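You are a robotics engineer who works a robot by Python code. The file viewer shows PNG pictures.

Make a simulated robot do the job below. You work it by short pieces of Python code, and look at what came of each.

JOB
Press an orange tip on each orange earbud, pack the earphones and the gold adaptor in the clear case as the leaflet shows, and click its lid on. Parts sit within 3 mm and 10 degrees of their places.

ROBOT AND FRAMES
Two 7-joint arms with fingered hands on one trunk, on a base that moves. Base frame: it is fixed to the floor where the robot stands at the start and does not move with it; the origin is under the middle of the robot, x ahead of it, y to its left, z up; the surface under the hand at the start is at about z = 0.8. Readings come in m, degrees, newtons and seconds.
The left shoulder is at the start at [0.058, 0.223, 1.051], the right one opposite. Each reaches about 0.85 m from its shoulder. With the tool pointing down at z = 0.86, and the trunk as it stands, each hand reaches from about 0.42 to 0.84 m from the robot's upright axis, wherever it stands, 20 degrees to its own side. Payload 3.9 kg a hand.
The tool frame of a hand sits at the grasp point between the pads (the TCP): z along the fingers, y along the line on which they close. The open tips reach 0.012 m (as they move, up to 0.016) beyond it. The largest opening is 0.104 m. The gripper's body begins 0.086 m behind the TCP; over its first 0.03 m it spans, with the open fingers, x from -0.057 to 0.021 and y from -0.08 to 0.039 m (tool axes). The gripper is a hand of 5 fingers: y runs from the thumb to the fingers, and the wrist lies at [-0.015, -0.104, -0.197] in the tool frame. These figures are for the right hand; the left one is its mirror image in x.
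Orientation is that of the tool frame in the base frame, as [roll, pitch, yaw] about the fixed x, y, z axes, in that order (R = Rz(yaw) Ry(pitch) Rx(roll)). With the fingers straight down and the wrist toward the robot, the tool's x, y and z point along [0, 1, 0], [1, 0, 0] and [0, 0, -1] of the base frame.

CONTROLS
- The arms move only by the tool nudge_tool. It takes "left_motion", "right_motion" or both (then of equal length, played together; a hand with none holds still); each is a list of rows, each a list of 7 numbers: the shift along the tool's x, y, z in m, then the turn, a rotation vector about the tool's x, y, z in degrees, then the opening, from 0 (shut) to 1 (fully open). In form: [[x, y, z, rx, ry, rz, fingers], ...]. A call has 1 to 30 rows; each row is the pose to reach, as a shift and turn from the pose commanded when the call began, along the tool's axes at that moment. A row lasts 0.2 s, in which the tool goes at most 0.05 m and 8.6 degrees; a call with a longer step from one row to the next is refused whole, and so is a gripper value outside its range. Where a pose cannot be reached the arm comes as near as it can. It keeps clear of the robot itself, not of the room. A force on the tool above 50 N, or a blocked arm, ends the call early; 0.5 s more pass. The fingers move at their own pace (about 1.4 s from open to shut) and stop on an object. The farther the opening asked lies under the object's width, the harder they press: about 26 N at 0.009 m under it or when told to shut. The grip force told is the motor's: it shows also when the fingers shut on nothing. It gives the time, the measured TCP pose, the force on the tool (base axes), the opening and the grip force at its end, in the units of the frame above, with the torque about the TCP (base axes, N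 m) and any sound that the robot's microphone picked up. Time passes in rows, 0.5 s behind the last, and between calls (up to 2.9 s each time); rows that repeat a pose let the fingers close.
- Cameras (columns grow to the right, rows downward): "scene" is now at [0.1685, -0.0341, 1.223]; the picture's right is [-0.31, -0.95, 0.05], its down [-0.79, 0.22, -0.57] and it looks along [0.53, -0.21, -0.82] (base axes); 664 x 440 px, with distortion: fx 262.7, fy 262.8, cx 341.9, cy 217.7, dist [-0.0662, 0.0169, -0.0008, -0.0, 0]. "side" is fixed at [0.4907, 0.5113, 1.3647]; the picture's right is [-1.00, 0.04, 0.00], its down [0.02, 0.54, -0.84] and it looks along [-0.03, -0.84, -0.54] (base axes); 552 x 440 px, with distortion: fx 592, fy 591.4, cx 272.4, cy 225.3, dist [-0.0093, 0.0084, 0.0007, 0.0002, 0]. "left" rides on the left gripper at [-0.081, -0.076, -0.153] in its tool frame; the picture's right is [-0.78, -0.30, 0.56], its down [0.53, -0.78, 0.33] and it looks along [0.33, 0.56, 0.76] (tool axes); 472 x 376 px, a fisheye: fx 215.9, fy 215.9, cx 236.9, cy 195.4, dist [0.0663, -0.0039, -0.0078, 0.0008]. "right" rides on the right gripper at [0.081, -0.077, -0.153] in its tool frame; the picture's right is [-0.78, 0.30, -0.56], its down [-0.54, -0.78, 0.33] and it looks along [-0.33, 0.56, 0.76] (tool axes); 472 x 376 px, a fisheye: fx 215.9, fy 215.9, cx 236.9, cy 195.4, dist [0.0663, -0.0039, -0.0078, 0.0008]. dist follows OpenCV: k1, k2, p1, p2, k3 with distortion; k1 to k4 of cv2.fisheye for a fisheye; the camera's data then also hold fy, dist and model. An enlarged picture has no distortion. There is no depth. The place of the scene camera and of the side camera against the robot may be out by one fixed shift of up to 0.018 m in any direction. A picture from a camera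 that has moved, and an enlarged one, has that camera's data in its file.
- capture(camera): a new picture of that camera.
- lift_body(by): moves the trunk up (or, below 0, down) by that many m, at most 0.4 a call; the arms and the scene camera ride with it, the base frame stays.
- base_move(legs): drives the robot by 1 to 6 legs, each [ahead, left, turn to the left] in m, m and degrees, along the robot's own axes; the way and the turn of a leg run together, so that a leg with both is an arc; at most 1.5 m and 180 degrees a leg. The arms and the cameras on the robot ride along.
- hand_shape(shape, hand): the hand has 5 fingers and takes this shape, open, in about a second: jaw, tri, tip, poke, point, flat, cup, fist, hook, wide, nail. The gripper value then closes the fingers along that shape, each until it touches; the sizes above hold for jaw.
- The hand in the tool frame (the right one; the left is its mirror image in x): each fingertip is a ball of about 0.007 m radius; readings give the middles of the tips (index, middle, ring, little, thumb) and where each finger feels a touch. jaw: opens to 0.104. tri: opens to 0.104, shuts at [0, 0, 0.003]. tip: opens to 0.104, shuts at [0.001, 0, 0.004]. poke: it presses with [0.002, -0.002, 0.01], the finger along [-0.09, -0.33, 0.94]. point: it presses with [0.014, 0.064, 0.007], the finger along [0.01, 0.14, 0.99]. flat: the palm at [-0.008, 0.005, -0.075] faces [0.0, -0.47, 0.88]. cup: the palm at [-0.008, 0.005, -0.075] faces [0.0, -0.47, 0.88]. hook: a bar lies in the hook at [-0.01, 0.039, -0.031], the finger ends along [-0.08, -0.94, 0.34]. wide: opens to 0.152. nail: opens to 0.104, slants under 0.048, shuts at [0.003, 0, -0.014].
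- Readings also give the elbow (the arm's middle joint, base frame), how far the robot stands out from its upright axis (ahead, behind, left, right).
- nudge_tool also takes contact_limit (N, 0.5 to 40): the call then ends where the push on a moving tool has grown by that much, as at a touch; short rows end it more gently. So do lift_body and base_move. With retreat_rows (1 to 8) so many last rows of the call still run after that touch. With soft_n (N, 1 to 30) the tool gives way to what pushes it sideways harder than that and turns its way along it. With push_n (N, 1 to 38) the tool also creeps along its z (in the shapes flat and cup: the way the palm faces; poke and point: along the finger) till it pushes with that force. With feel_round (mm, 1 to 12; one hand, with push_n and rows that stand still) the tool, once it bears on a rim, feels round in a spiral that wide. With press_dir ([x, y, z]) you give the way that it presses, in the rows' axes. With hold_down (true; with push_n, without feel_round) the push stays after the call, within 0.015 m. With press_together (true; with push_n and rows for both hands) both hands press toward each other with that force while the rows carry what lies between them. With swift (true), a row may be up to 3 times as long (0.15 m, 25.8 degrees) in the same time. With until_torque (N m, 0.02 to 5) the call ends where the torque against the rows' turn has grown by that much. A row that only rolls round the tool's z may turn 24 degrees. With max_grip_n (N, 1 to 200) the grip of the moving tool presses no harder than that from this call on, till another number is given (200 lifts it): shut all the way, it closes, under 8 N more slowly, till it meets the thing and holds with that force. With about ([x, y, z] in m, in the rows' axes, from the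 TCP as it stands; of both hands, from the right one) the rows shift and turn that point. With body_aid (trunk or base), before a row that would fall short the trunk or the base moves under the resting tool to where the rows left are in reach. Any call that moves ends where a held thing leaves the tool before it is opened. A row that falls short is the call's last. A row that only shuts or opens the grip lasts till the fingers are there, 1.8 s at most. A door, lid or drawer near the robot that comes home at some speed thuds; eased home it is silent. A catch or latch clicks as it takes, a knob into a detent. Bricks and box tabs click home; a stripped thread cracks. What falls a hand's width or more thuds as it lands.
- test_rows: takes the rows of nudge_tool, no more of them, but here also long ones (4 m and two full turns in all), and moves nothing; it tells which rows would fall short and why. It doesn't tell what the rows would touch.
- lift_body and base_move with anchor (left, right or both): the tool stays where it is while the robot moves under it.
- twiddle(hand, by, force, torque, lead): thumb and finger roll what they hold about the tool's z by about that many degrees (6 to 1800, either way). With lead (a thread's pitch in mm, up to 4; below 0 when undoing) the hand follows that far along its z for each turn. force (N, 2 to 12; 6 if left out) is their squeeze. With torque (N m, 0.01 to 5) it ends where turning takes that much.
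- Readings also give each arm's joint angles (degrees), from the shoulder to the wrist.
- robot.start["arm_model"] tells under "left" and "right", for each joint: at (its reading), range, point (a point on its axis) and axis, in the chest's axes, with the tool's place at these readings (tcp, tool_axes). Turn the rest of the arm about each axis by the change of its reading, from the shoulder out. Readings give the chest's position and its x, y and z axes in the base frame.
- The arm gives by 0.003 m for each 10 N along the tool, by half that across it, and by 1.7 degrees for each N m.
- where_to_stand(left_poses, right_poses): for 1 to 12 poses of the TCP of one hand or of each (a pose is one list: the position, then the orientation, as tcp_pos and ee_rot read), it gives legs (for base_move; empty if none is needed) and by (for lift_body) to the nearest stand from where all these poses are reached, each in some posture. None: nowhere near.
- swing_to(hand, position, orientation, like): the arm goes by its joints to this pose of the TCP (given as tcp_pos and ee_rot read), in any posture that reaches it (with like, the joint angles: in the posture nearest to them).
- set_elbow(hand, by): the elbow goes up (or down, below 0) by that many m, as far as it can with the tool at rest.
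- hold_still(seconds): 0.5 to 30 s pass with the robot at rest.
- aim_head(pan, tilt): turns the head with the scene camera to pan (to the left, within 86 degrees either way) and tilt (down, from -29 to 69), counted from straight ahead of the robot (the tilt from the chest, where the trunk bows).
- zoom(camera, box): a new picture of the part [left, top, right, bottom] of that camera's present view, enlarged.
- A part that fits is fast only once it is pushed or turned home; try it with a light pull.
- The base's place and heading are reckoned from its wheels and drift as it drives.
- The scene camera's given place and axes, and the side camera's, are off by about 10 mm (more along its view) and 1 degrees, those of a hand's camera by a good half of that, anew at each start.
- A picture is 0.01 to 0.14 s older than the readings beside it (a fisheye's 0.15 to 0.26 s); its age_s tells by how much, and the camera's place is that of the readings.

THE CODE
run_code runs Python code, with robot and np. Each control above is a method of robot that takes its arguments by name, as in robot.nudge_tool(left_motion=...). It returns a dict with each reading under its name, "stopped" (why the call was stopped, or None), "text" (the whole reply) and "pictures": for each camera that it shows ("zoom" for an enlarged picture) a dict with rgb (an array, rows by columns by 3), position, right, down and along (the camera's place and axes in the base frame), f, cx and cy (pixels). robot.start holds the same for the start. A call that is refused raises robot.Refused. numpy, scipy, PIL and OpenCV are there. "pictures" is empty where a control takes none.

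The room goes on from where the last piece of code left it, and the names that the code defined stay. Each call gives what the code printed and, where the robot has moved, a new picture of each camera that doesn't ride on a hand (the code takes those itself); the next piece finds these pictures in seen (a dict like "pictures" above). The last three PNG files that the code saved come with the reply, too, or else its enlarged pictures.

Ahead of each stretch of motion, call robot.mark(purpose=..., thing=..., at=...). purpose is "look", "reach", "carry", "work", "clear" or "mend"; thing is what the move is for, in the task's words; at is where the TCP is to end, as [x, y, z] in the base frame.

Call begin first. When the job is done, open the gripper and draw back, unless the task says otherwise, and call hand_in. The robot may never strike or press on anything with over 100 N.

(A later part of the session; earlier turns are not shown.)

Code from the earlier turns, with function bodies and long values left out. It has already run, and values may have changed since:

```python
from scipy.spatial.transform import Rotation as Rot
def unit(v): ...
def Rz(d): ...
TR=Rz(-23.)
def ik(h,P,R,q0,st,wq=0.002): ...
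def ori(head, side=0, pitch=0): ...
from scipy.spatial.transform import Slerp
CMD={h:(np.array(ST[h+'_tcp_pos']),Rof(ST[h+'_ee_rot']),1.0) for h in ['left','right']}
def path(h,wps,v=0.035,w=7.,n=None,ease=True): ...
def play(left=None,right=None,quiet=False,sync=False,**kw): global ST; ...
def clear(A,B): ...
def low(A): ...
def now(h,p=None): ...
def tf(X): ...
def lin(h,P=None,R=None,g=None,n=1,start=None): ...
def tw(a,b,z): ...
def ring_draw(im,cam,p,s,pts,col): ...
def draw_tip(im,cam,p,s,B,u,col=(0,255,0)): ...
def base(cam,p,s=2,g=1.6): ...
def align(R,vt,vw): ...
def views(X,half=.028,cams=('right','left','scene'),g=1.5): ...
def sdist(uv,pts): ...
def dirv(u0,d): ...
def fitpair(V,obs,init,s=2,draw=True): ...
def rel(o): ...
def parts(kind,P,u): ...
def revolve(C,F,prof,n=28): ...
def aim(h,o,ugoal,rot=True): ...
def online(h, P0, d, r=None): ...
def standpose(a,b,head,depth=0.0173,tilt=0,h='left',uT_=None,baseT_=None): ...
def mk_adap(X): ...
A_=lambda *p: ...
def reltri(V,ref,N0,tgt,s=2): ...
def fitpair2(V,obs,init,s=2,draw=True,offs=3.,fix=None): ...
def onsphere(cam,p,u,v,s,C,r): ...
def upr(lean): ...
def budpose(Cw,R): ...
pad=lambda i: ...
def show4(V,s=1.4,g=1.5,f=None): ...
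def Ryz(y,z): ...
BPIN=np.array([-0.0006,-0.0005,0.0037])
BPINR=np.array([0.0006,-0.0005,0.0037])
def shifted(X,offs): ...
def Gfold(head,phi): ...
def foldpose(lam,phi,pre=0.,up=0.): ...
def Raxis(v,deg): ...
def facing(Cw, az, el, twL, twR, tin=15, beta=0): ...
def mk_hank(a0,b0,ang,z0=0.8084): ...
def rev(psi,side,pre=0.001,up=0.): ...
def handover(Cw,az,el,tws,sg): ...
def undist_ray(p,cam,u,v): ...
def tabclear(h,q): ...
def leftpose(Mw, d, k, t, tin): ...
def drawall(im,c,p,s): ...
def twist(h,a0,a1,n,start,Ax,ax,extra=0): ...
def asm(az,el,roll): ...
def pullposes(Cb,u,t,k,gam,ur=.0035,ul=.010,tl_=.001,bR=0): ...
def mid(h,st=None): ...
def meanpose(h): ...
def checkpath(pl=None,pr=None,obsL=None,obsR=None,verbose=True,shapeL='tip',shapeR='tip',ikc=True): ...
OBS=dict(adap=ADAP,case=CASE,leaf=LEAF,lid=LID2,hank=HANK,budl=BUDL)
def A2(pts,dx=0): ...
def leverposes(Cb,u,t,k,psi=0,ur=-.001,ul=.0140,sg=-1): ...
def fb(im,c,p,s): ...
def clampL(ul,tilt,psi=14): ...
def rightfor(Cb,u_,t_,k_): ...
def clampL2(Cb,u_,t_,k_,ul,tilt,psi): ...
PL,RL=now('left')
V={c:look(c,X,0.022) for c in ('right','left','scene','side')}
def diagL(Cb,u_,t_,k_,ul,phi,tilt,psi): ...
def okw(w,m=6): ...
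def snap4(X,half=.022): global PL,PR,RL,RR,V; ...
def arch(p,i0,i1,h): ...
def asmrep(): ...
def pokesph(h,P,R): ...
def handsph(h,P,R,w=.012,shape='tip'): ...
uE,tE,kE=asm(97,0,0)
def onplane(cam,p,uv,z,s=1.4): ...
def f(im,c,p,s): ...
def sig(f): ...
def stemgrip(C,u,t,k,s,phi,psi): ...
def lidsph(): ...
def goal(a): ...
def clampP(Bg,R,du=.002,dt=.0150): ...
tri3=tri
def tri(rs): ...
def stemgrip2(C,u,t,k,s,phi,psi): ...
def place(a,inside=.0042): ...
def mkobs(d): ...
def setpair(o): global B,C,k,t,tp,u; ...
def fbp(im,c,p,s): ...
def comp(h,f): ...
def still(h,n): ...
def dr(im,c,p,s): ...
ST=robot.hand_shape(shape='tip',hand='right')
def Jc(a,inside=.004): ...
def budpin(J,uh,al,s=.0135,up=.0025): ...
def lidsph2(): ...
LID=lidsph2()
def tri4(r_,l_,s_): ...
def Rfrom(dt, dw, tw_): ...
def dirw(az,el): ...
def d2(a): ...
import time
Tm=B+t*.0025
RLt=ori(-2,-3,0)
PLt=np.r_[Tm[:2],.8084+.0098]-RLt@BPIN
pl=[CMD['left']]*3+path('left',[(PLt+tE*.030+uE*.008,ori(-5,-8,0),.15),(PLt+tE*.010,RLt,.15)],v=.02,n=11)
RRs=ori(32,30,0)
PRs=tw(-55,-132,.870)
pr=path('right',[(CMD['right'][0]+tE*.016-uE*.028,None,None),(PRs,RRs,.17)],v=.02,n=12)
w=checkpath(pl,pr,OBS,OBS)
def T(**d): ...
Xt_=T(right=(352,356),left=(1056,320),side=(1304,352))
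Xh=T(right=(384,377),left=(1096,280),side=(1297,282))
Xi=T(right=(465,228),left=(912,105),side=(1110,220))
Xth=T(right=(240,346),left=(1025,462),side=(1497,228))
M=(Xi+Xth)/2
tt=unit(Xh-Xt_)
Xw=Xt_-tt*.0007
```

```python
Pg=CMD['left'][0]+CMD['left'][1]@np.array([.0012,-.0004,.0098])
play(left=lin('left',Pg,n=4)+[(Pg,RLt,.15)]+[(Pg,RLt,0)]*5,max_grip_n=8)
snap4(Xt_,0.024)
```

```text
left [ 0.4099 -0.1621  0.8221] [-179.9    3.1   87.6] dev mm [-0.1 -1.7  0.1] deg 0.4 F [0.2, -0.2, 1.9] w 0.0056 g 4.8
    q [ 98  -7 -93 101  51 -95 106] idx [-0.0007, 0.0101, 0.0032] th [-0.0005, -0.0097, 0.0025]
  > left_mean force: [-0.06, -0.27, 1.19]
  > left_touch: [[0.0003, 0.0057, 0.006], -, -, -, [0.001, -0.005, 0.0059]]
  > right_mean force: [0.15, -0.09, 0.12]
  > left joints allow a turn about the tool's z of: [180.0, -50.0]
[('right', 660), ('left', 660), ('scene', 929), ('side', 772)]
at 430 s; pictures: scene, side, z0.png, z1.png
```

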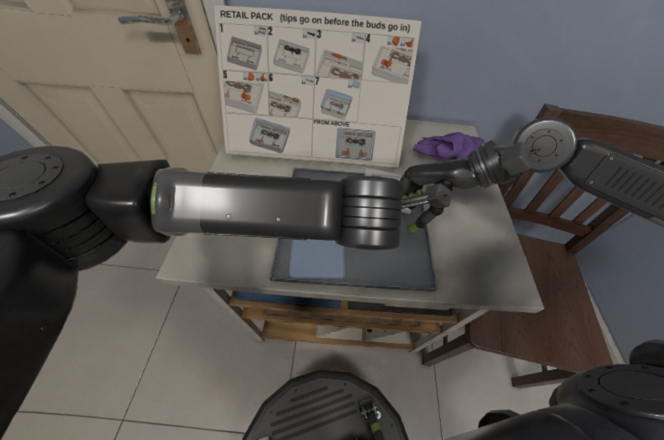

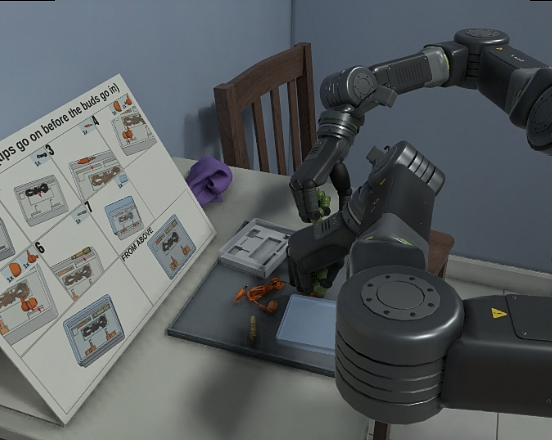

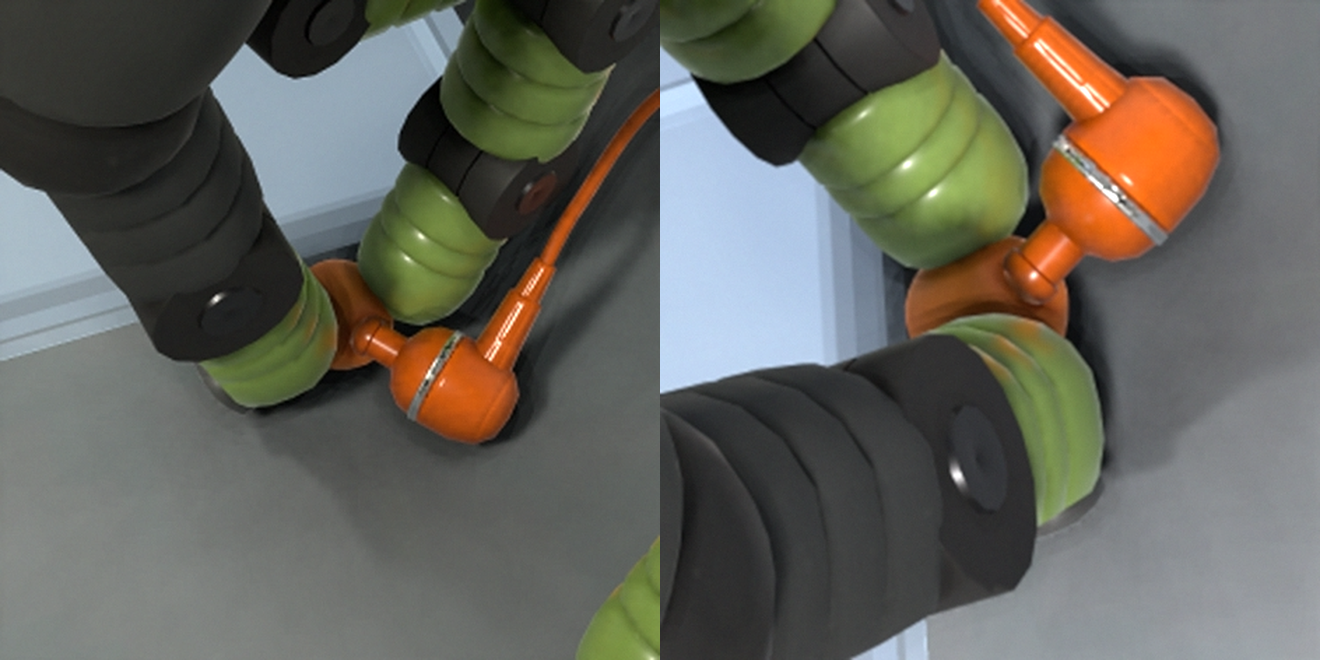

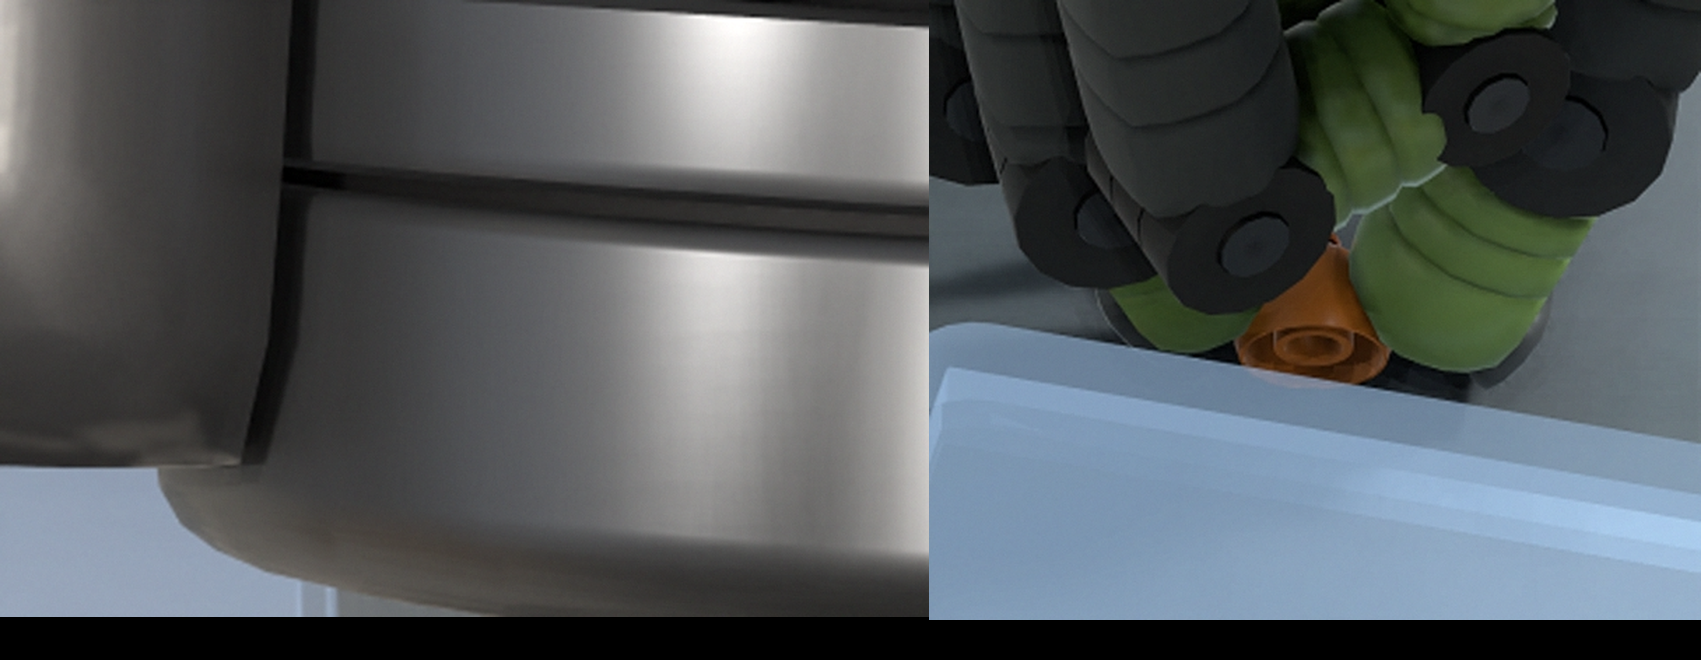

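```python
Pn=CMD['left'][0];uh=unit(-tt*[1,1,0])
pl=path('left',[(Pn+uh*.0018+tE*.0015,None,None),(Pn+uh*.002+tE*.006,None,None),(Pn+uh*.002+tE*.016,None,None)],v=.0025)
print(len(pl));robot.mark(purpose='mend',thing='orange tip off the right earbud',at=[float(x) for x in pl[-1][0]])
play(left=pl+[pl[-1]]*2)
snap4(Xt_+tE*.010,0.026)
```

```text
8
left [ 0.4103 -0.1592  0.8285] [-179.9    3.1   87.6] dev mm [0. 0. 0.] deg 0.0 F [0.8, -0.1, 0.3] w 0.0 g 8.2
    q [ 98  -6 -92 102  51 -96 106] idx [-0.0007, 0.0059, 0.0049] th [0.0, -0.0056, 0.0038]
  > left joints allow a turn about the tool's z of: [190.0, -60.0]
  > stopped in row 6 (left hand): the held thing left the tool; the commanded pose is now the measured one
STOPPED stopped in row 6 (left hand): the held thing left the tool; the commanded pose is now the measured one
[('right', 660), ('left', 660), ('scene', 929), ('side', 772)]
at 432 s; pictures: scene, side, z0.png, z1.png
```

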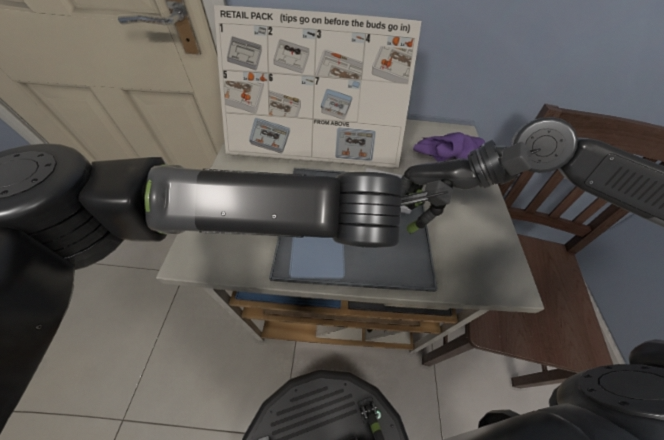

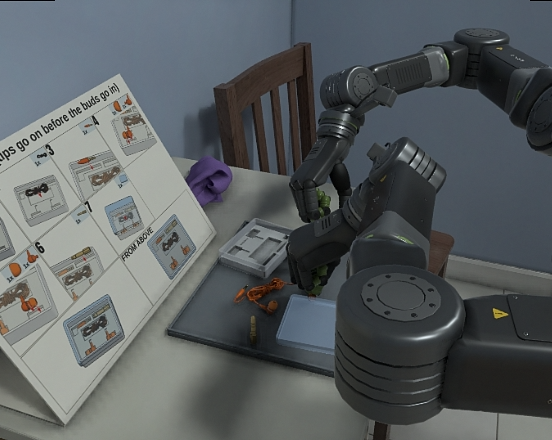

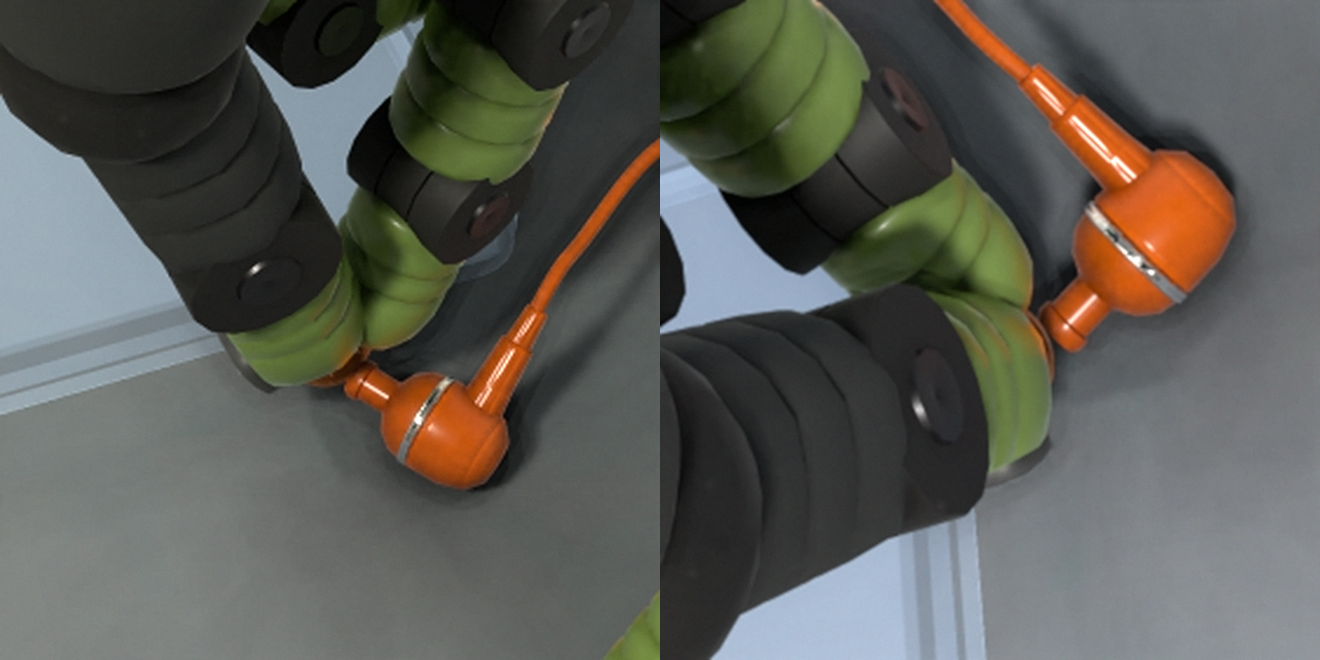

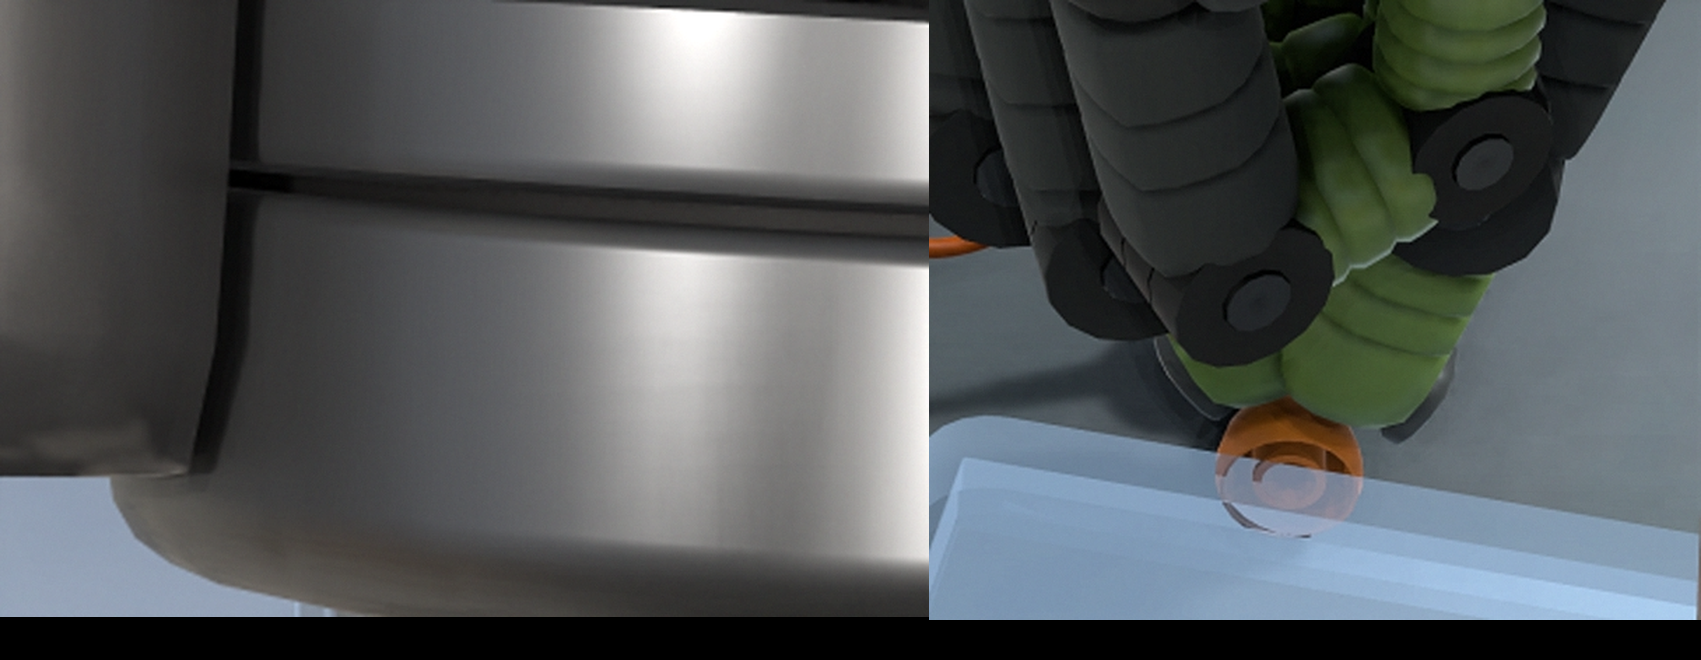

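```python
Xn=T(right=(353,378),left=(1055,338))
Xc=T(right=(464,444),left=(1180,207))
Xe=T(right=(538,309),left=(1032,72))
ub=unit(Xn-Xc);sd=unit(Xe-Xc);print('u',np.round(TR.T@ub,2),'stem',np.round(TR.T@sd,2),ub@sd,np.linalg.norm(Xn-Xc),np.linalg.norm(Xe-Xc))
sd=unit(sd-ub*(sd@ub));nb=np.cross(sd,ub);Cb=Xc+ub*.0022
def gripF(X,y,z,off): 
    R=np.c_[np.cross(y,z),y,z];return X-R@off,R
def leftstem(C_,u_,s_,psi,phi=0,s=.0155):
    n=np.cross(s_,u_);y=-(u_*np.cos(np.radians(phi))+n*np.sin(np.radians(phi)));nn=np.cross(y,s_)
    z=-nn*np.cos(np.radians(psi))-s_*np.sin(np.radians(psi))
    return gripF(C_-u_*.002+s_*s,y,z,BPIN)
def rightbody(C_,u_,s_,beta,sg,uu=-.0005):
    z=u_*np.cos(np.radians(beta))+s_*np.sin(np.radians(beta));x=sg*(s_*np.cos(np.radians(beta))-u_*np.sin(np.radians(beta)))
    return gripF(C_+u_*uu,np.cross(z,x),z,BPINR)
qL=np.array(ST['left_joint angles']);qR=np.array(ST['right_joint angles'])
for psi in (10,25,40,55,70):
    P,R=leftstem(Cb,ub,sd,psi);S=handsph('left',P,R,.009);q,e,_,m=ik('left',P,R,qL,ST)
    print(psi,np.round(TR.T@R[:,2],2),round(e,1),round(m),'low',low(S),{n_:clear(S,OBS[n_])[0] for n_ in ('hank','case','budl')},clear(S,LID)[0])
```

```text
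[-48.2 -41.9   1.4] [-0.8  0.6 -0.4 -0.9]
[-38.8 -54.2   2.3] [-0.7  0.6 -0.4 -0.8]
[-27.9 -44.6  10.7] [-0.7  0.9 -0.7 -0.8]
u [-0.6   0.8  -0.06] stem [0.65 0.57 0.5 ] 0.037204597444154594 0.015492934214922779 0.016823981395356097
10 [ 0.31  0.17 -0.94] 0.0 27 low 8.3 {'hank': np.float64(13.1), 'case': np.float64(40.7), 'budl': np.float64(47.8)} 4.2
25 [ 0.11  0.01 -0.99] 0.0 29 low 8.2 {'hank': np.float64(13.1), 'case': np.float64(32.1), 'budl': np.float64(45.3)} 4.1
40 [-0.1  -0.15 -0.98] 0.0 30 low 8.0 {'hank': np.float64(13.1), 'case': np.float64(22.8), 'budl': np.float64(35.5)} 3.9
55 [-0.3  -0.29 -0.91] 0.0 27 low 7.8 {'hank': np.float64(13.1), 'case': np.float64(14.0), 'budl': np.float64(28.0)} 3.8
70 [-0.48 -0.42 -0.77] 0.0 25 low 7.6 {'hank': np.float64(-0.7), 'case': np.float64(7.6), 'budl': np.float64(21.9)} 2.9
at 432 s; pictures: none, as the robot has not moved
```

```python
def ang(Ra,Rb): return np.degrees(Rot.from_matrix(Ra@Rb.T).magnitude())
Cw=tw(-18,-38,.856)
F0=np.c_[ub,sd,nb];out=[];RRc=CMD['right'][1]
t0_=time.time()
for yaw in (-40,-20,0,20,40,60):
  for el in (0,-20,-40,-60):
    for roll in (-40,-20,0,20,40,60):
        kh_=np.cross(ub,[0,0,1.]);Q=Rz(yaw)@Raxis(unit(kh_),el)@Raxis(ub,-roll)
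        u_,s_=Q@ub,Q@sd
        Ls_=[]
        for psi in (10,30,50):
            P,R=leftstem(Cw,u_,s_,psi);S=handsph('left',P,R,.002)
            if R[2,2]<-.3 and low(S)>5: Ls_.append((psi,P,R,S))
        for beta in (0,20,40):
            P,R=rightbody(Cw,u_,s_,beta,1);S=handsph('right',P,R,.016)
            if R[2,2]>-.15 or low(S)<5 or min(clear(S,OBS[n_])[0] for n_ in ('hank','case'))<5: continue
            for l in Ls_:
                c=clear(S,l[3])[0]
                if c>3: out.append((ang(R,RRc)+ang(Q,np.eye(3)),c,yaw,el,roll,l[0],beta,(P,R),l[1:3],u_,s_))
out.sort(key=lambda x:x[0]);print(len(out),time.time()-t0_);n_=0
for o_ in out[:60]:
    q1,e1,_,m1=ik('right',*o_[7],qR,ST);q2,e2,_,m2=ik('left',*o_[8],qL,ST)
    if e1<.5 and e2<.5 and min(m1,m2)>6 and min(tabclear('right',q1),tabclear('left',q2))>20:
        print(round(o_[0]),o_[1:7],round(m1),round(m2),tabclear('right',q1),'zR',np.round(TR.T@o_[7][1][:,2],2),'zL',np.round(TR.T@o_[8][1][:,2],2),'u',np.round(TR.T@o_[9],2),'s',np.round(TR.T@o_[10],2));n_+=1
        if n_>12: break
```

```text
216 2.1543328762054443
89 (np.float64(7.4), 20, -40, 40, 30, 0) 33 21 87 zR [-0.61  0.4  -0.69] zL [ 0.79  0.26 -0.55] u [-0.61  0.4  -0.69] s [-0.36  0.63  0.69]
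89 (np.float64(7.8), 20, -40, 40, 50, 0) 33 23 87 zR [-0.61  0.4  -0.69] zL [ 0.73 -0.06 -0.68] u [-0.61  0.4  -0.69] s [-0.36  0.63  0.69]
93 (np.float64(7.4), 20, -40, 20, 30, 0) 30 23 105 zR [-0.61  0.4  -0.69] zL [ 0.73 -0.06 -0.68] u [-0.61  0.4  -0.69] s [-0.1   0.82  0.56]
93 (np.float64(7.8), 20, -40, 20, 50, 0) 30 26 105 zR [-0.61  0.4  -0.69] zL [ 0.58 -0.37 -0.73] u [-0.61  0.4  -0.69] s [-0.1   0.82  0.56]
95 (np.float64(7.4), 40, -40, 20, 30, 0) 36 15 111 zR [-0.71  0.16 -0.69] zL [ 0.7   0.2  -0.68] u [-0.71  0.16 -0.69] s [-0.37  0.74  0.56]
95 (np.float64(7.8), 40, -40, 20, 50, 0) 36 23 111 zR [-0.71  0.16 -0.69] zL [ 0.67 -0.15 -0.73] u [-0.71  0.16 -0.69] s [-0.37  0.74  0.56]
95 (np.float64(7.4), 0, -40, 40, 30, 0) 20 24 98 zR [-0.44  0.58 -0.69] zL [ 0.83 -0.03 -0.55] u [-0.44  0.58 -0.69] s [-0.12  0.72  0.69]
95 (np.float64(7.8), 0, -40, 40, 50, 0) 20 26 98 zR [-0.44  0.58 -0.69] zL [ 0.67 -0.3  -0.68] u [-0.44  0.58 -0.69] s [-0.12  0.72  0.69]
95 (np.float64(7.8), 0, -40, 60, 50, 0) 24 23 96 zR [-0.44  0.58 -0.69] zL [ 0.83 -0.03 -0.55] u [-0.44  0.58 -0.69] s [-0.42  0.54  0.73]
97 (np.float64(7.8), 20, -40, 60, 50, 0) 38 20 56 zR [-0.61  0.4  -0.69] zL [ 0.79  0.26 -0.55] u [-0.61  0.4  -0.69] s [-0.58  0.37  0.73]
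98 (np.float64(7.8), 40, -40, 40, 50, 0) 37 15 82 zR [-0.71  0.16 -0.69] zL [ 0.7   0.2  -0.68] u [-0.71  0.16 -0.69] s [-0.55  0.47  0.69]
102 (np.float64(7.4), 0, -40, 20, 30, 0) 20 27 105 zR [-0.44  0.58 -0.69] zL [ 0.67 -0.3  -0.68] u [-0.44  0.58 -0.69] s [0.19 0.81 0.56]
102 (np.float64(7.8), 0, -40, 20, 50, 0) 20 37 105 zR [-0.44  0.58 -0.69] zL [ 0.42 -0.54 -0.73] u [-0.44  0.58 -0.69] s [0.19 0.81 0.56]
at 432 s; pictures: none, as the robot has not moved
```

```python
P1,R1=leftstem(Cb-tE*.0012,ub,sd,30)
P0=P1-R1[:,2]*.011
pl=path('left',[(CMD['left'][0]+tE*.010,ori(-8,-3,0),.03),(P0+tE*.008,Slerp([0,1],Rot.from_matrix([CMD['left'][1],R1]))(.8).as_matrix(),.11),(P0,R1,.11)],v=.012,w=7)
w=checkpath(pl,None,OBS,OBS)
assert w['hands'][0]>8
robot.mark(purpose='reach',thing='right earbud',at=[float(x) for x in P1])
play(left=pl+[pl[-1]]*2,max_grip_n=6)
snap4(Cb+sd*.010+ub*.003,0.026);show4(V,f=fbp)
```

```text
13 rows {'l-adap': (63.4, 1), 'l-case': (37.3, 12), 'l-leaf': (131.0, 12), 'l-lid': (7.7, 12), 'l-hank': (18.3, 12), 'l-budl': (41.0, 0), 'l-low': (17.8, 12), 'l-ikerr': (-0.0, 12), 'l-margin': (17.1, 0), 'l-tab': (147.0, 12), 'hands': (21.5, 12)} {'left': [91, 7, -84, 96, 72, -57, 14], 'right': [31, 88, -23, 125, 115, -51, 3]}
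left [ 0.428  -0.1764  0.8382] [176.6  -0.4  14.1] dev mm [-0.6 -1.2  0.6] deg 0.1 F [0.1, 0.6, 0.4] w 0.0118 g 0.1
    q [ 98   7 -91  96  76 -50  17] idx [-0.0008, 0.0124, 0.0044] th [-0.0001, -0.0143, 0.0024]
  > left_mean force: [-0.09, 0.42, -0.44]
  > right_mean force: [-0.09, -0.08, -0.19]
  > left joints allow a turn about the tool's z of: [100.0, -120.0]
[('right', 660), ('left', 660), ('scene', 929), ('side', 772)]
[('right', 660), ('left', 660), ('scene', 929), ('side', 772)]
at 435 s; pictures: scene, side, z0.png, z1.png
```

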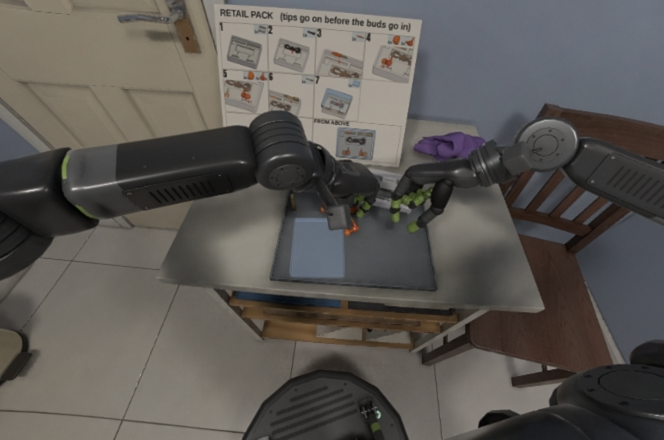

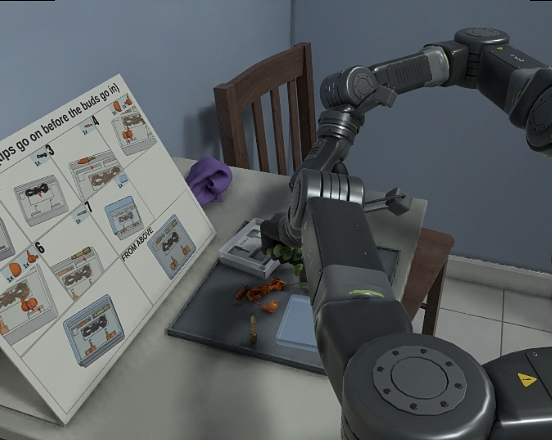

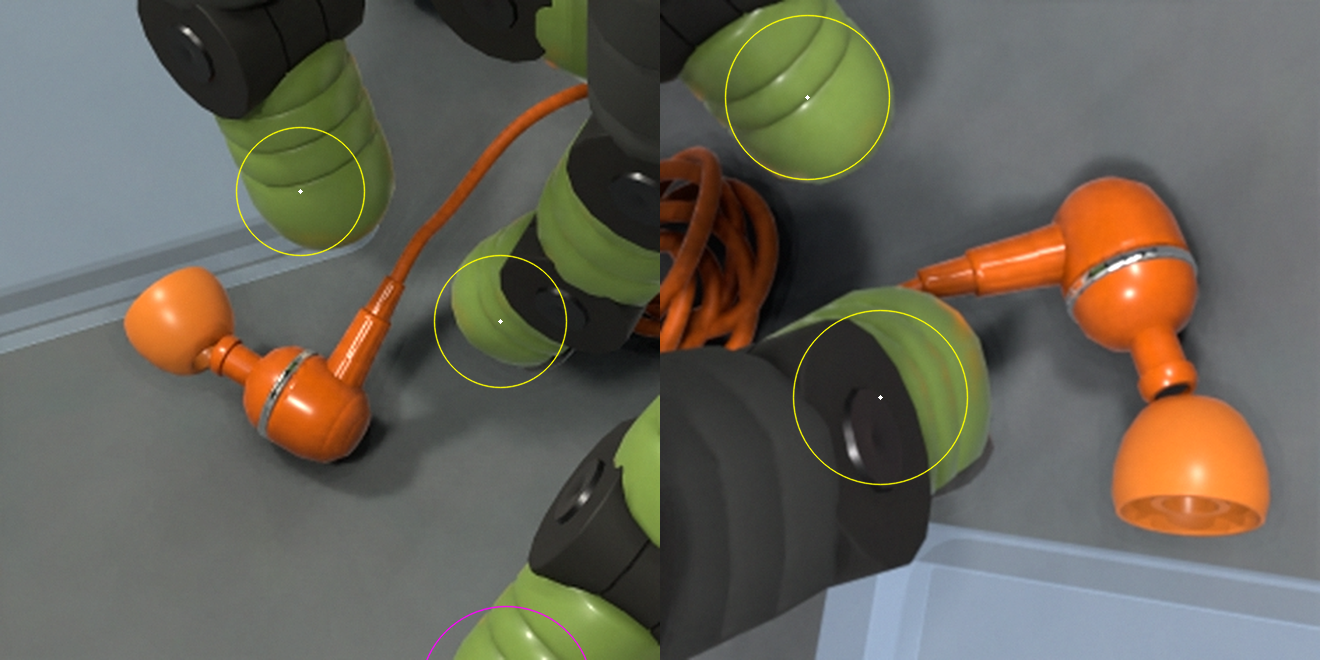

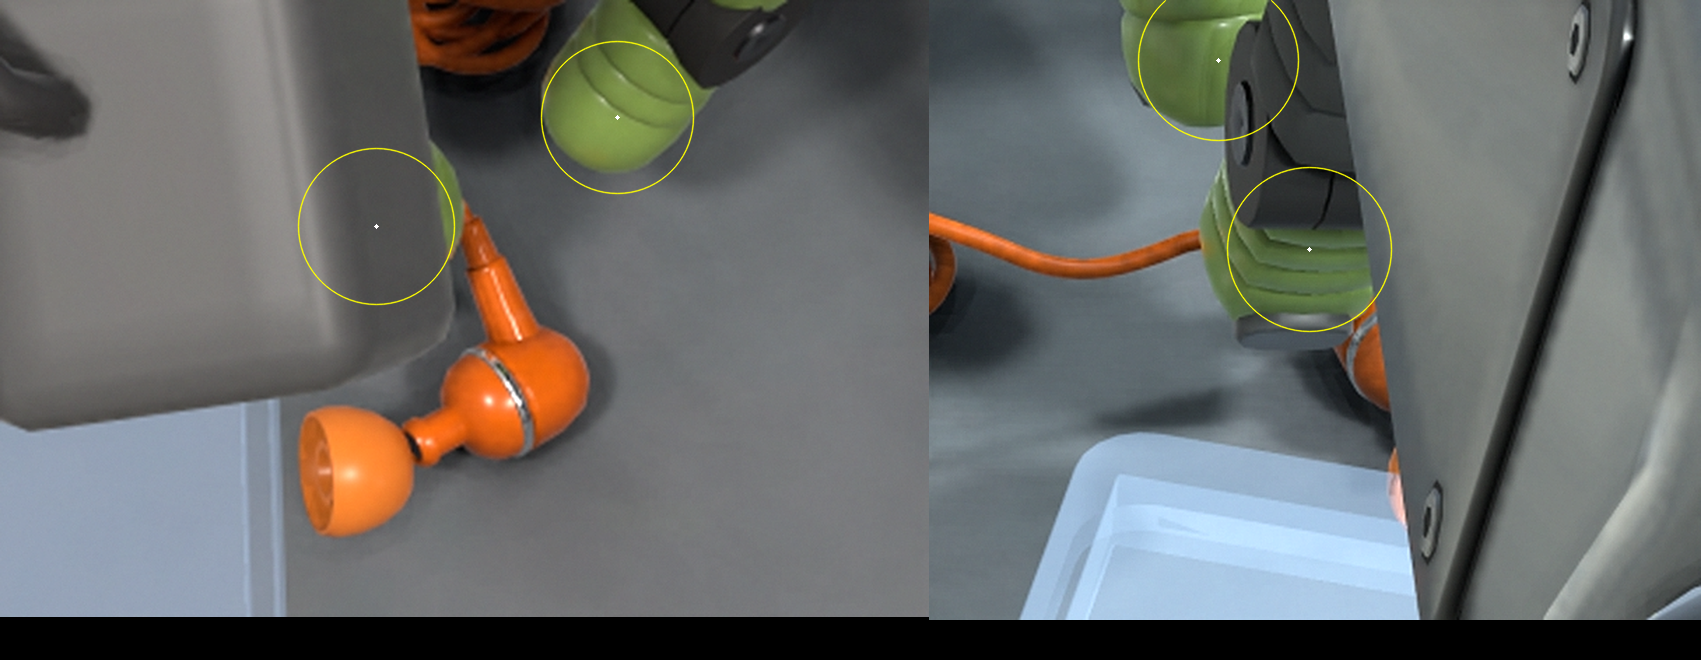

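```python
Xs=T(right=(374,313),left=(972,274),scene=(484,262));Xe=T(right=(393,283),left=(921,281),scene=(470,219))
Xi=T(right=(515,302),left=(808,100),scene=(614,103),side=(1200,48));Xth=T(right=(323,180),left=(897,382),side=(1290,240))
Xc=T(right=(322,414),left=(1122,243),scene=(533,381));Xn=T(right=(220,352),left=(1169,388),scene=(413,444))
M=(Xi+Xth)/2;print('mid',np.round(tf(M),1),np.round(tf(mid('left')),1))
ub=unit(Xn-Xc);sd=unit(Xe-Xc);Xg=(Xs+Xe)/2
print('tool',np.round(RL.T@(Xg-M)*1e3,1),np.round(RL.T@(Xg-mid('left'))*1e3,1),'u',np.round(RL.T@ub,2),'s',np.round(RL.T@sd,2))
```

```text
[-32.4 -46.9   9.5] [-1.1  1.2 -1.8  0.3  0.2  0.3]
[-29.7 -45.2  12.3] [-0.9  1.1 -1.7  0.3  0.2  0.4]
[-20.6 -57.2  21.3] [-0.6  0.9 -1.5 -0.1 -0.1 -0.   0.4  0.4]
[-35.8 -36.6  20.5] [-0.9  1.6 -2.2  0.3  0.5  0.2]
[-39.8 -52.8   0.8] [-1.3  1.3 -2.2  0.3  0.1  0.5]
[-48.3 -42.    1.5] [-1.1  1.1 -1.6  0.5  0.4  0.2]
mid [-28.2 -46.9  20.9] [-29.4 -46.8  20.5]
tool [-1.9 -3.1  9.8] [-1.  -2.3  9.5] u [-0.03 -0.99 -0.11] s [ 0.74  0.04 -0.67]
at 435 s; pictures: none, as the robot has not moved
```

```python
Pn,Rn,_=CMD['left'];Pg=Pn+Rn@np.array([-.0015,-.0026,.0104])
pl=[(Pn+Rn@np.array([-.001,-.002,.002]),Rn,.075)]+lin('left',Pg,g=.075,n=3,start=(Pn+Rn@np.array([-.001,-.002,.002]),Rn,.075))+[(Pg,Rn,.075)]+[(Pg,Rn,0)]*5
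play(left=pl,max_grip_n=6)
snap4(Xc+sd*.006+ub*.003,0.024)
```

```text
left [ 0.4264 -0.1745  0.8261] [176.6  -0.4  14.1] dev mm [0. 0. 0.] deg 0.0 F [0.2, 0.8, 0.9] w 0.0001 g 3.2
    q [ 97   8 -91  97  75 -50  18] idx [-0.0011, 0.0093, 0.0049] th [-0.0006, -0.0067, 0.0043]
  > left_mean force: [0.34, -0.22, 0.39]
  > left_touch: [[-0.0001, 0.0027, 0.0054], -, -, -, [-0.0001, -0.0001, 0.0054]]
  > right_mean force: [0.38, 0.32, 0.24]
  > left joints allow a turn about the tool's z of: [100.0, -120.0]
  > stopped in row 6 (left hand): the held thing left the tool; the commanded pose is now the measured one
STOPPED stopped in row 6 (left hand): the held thing left the tool; the commanded pose is now the measured one
[('right', 660), ('left', 660), ('scene', 929), ('side', 772)]
at 437 s; pictures: scene, side, z0.png, z1.png
```

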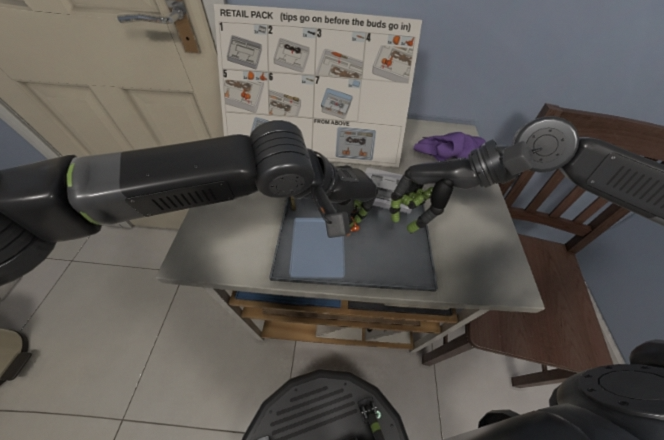

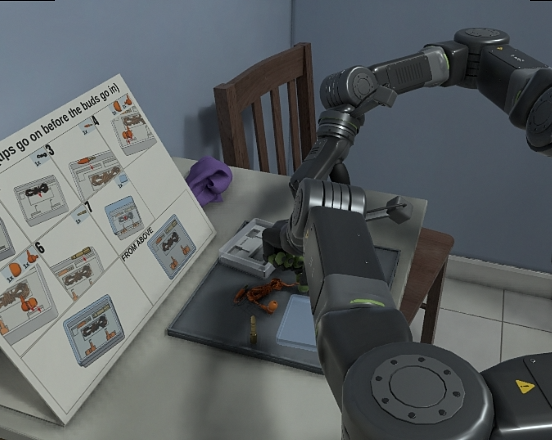

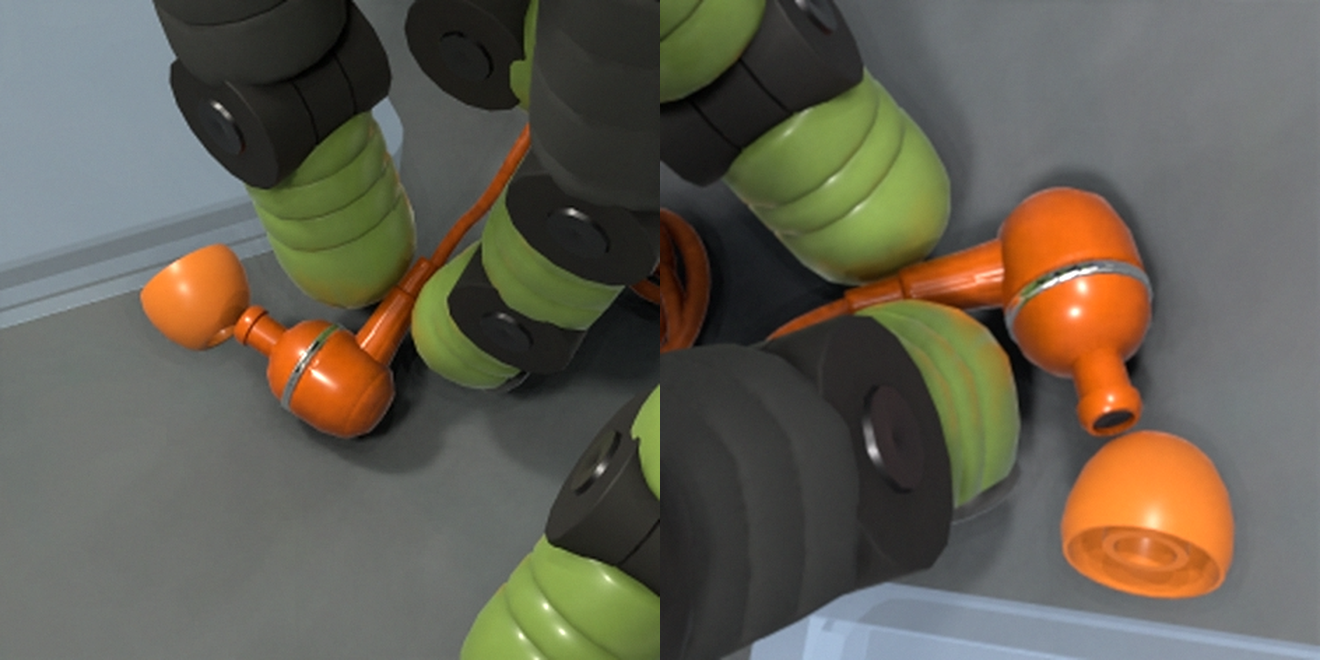

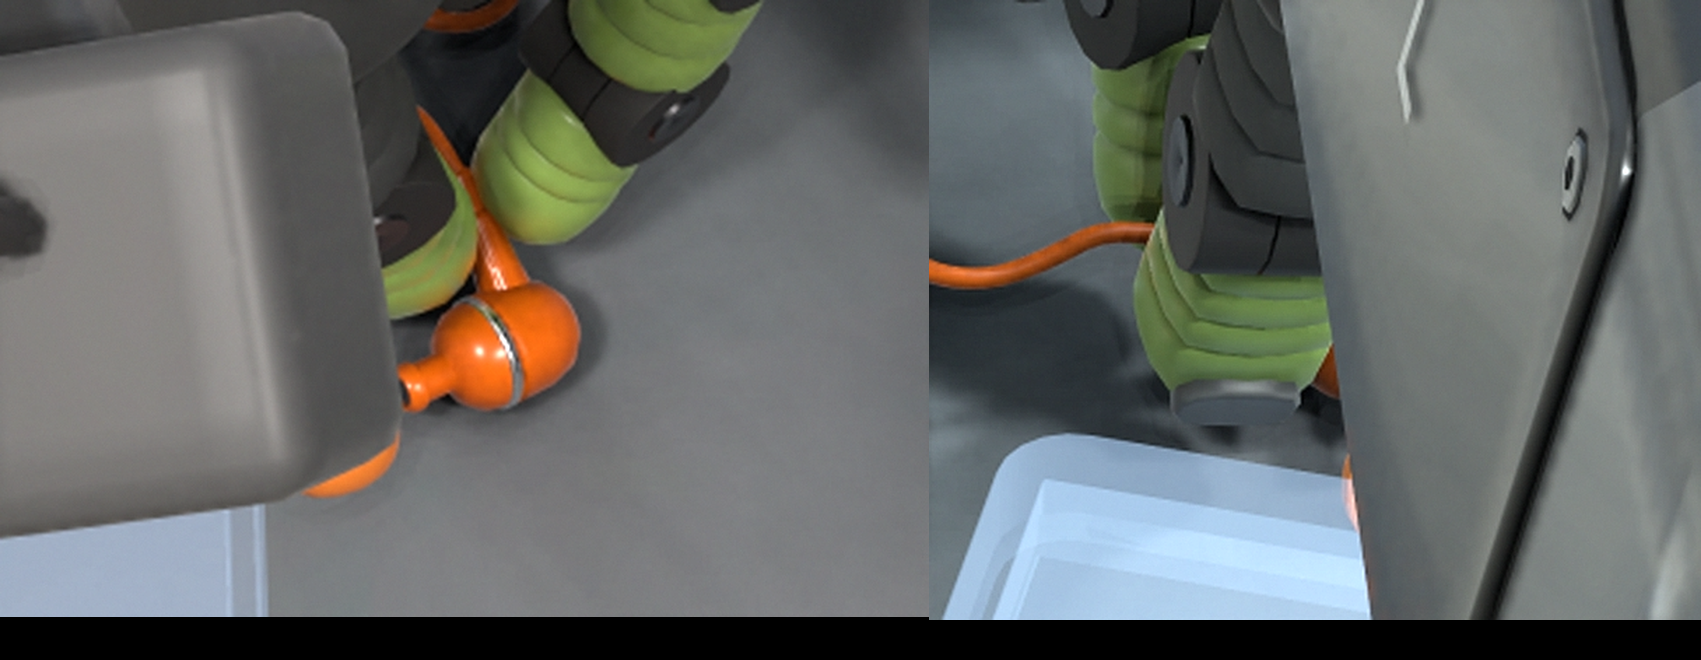

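```python
Xc=T(right=(343,389),left=(1067,254),scene=(526,336));Xn=T(right=(244,322),left=(1112,418),scene=(401,390));Xe=T(right=(425,263),left=(846,302),scene=(464,175))
ub=unit(Xn-Xc);sd=unit(Xe-Xc);print(ub@sd);sd=unit(sd-ub*(sd@ub));Cb=Xc+ub*.0026
print(np.round(TR.T@ub,2),np.round(TR.T@sd,2))
uH=TR@unit(np.array([-.52,.5,-.69]));sH=TR@np.array([-.15,.76,.63]);sH=unit(sH-uH*(sH@uH))
Q=np.c_[uH,sH,np.cross(sH,uH)]@np.c_[ub,sd,np.cross(sd,ub)].T
Cw=tw(-20,-38,.853)
Pn,Rn,_=CMD['left'];P2,R2=Cw+Q@(Pn-Cb),Q@Rn
PR2,RR2=rightbody(Cw,uH,sH,0,1)
print(ang(Q,np.eye(3)),ang(RR2,CMD['right'][1]),'hank dist',np.linalg.norm(Cw+sH*.018-tw(17,-24,.821)))
pl=path('left',[(Pn+tE*.008-ub*.001,Rn,0),(P2,R2,0)],v=.01,w=5.5)
pr=path('right',[(PR2-uH*.024,RR2,.18)],n=len(pl))
w=checkpath(pl,pr,OBS,OBS)
print(clear(handsph('left',P2,R2,.002),handsph('right',PR2,RR2,.016)))
```

```text
[-39.2 -53.6   1.5] [-0.8  1.  -1.4  0.1 -0.2  0.1]
[-47.3 -42.3   2.1] [-0.7  0.9 -1.3  0.2  0.   0.2]
[-28.  -45.9  11.2] [-0.7  0.9 -1.  -0.1 -0.4 -0. ]
0.006714985921619501
[-0.58  0.81  0.05] [0.68 0.45 0.58]
56.620968216642666 37.480481956515 hank dist 0.05886239569391778
13 rows {'l-adap': (74.2, 12), 'l-case': (35.0, 0), 'l-leaf': (130.9, 0), 'l-lid': (5.2, 0), 'l-hank': (17.8, 0), 'l-budl': (39.0, 12), 'l-low': (14.1, 0), 'l-ikerr': (-0.0, 12), 'l-margin': (23.9, 10), 'l-tab': (62.0, 12), 'r-adap': (108.5, 12), 'r-case': (22.0, 12), 'r-leaf': (93.6, 12), 'r-lid': (50.6, 10), 'r-hank': (36.3, 12), 'r-budl': (59.0, 12), 'r-low': (45.8, 12), 'r-ikerr': (-0.0, 12), 'r-margin': (20.1, 0), 'r-tab': (115.0, 9), 'hands': (6.7, 9)} {'left': [51, 15, -75, 120, -25, -48, 44], 'right': [56, 67, -40, 117, 93, -64, 57]}
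(np.float64(5.9), 15, 0)
at 437 s; pictures: none, as the robot has not moved
```

```python
Cw=tw(-12,-37,.852)
P2,R2=Cw+Q@(Pn-Cb),Q@Rn
PR2,RR2=rightbody(Cw,uH,sH,0,1)
pl=path('left',[(Pn+tE*.008-ub*.001,Rn,0),(P2,R2,0)],v=.01,w=5.5)
pr=[CMD['right']]*3+path('right',[(PR2-uH*.022,RR2,.18)],n=len(pl)-2)
w=checkpath(pl,pr,OBS,OBS)
S=handsph('right',PR2,RR2,.016);print({n_:clear(S,OBS[n_])[0] for n_ in OBS})
assert w['hands'][0]>4
robot.mark(purpose='carry',thing='right earbud',at=[float(x) for x in P2])
play(left=pl,right=pr+[pr[-1]]*2)
snap4(Cw-uH*.004,0.028);show4(V,f=fbp)
```

```text
14 rows {'l-adap': (70.1, 12), 'l-case': (35.0, 0), 'l-leaf': (130.9, 0), 'l-lid': (5.2, 0), 'l-hank': (17.8, 0), 'l-budl': (35.0, 12), 'l-low': (14.1, 0), 'l-ikerr': (-0.0, 13), 'l-margin': (25.0, 10), 'l-tab': (57.0, 12), 'r-adap': (107.2, 13), 'r-case': (19.2, 13), 'r-leaf': (86.5, 13), 'r-lid': (51.4, 11), 'r-hank': (33.3, 13), 'r-budl': (57.6, 13), 'r-low': (43.4, 13), 'r-ikerr': (-0.0, 13), 'r-margin': (19.7, 0), 'r-tab': (111.0, 11), 'hands': (8.6, 13)} {'left': [52, 14, -75, 118, -24, -47, 44], 'right': [56, 66, -40, 115, 92, -65, 56]}
{'adap': np.float64(95.2), 'case': np.float64(4.2), 'leaf': np.float64(88.4), 'lid': np.float64(32.9), 'hank': np.float64(20.1), 'budl': np.float64(39.8)}
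left [ 0.4462 -0.1617  0.864 ] [126.2 -19.   44.5] dev mm [-1.7  1.1  1. ] deg 0.2 F [-0.5, -0.5, -0.1] w 0.0001 g 4.9
    q [ 64  17 -86 119 -27 -53  59] idx [-0.0015, 0.0051, 0.0042] th [-0.0004, -0.0042, 0.0031]
right [ 0.4583 -0.1901  0.8701] [-155.6  -40.2   77.8] dev mm [3.7 1.9 0.5] deg 0.4 F [-1.0, -1.0, -0.3] w 0.0193 g 0.0
    q [ 52  63 -33 116  89 -69  57] idx [0.0005, 0.0158, 0.0044] th [0.0002, -0.0168, 0.0029]
  > left_mean force: [-0.23, 0.0, 0.02]
  > right_mean force: [-0.07, -0.2, -0.01]
  > left joints allow a turn about the tool's z of: [120.0, -70.0]
  > right joints allow a turn about the tool's z of: [160.0, -190.0]
[('right', 660), ('left', 660), ('scene', 929), ('side', 772)]
[('right', 660), ('left', 660), ('scene', 929), ('side', 772)]
at 441 s; pictures: scene, side, z0.png, z1.png
```

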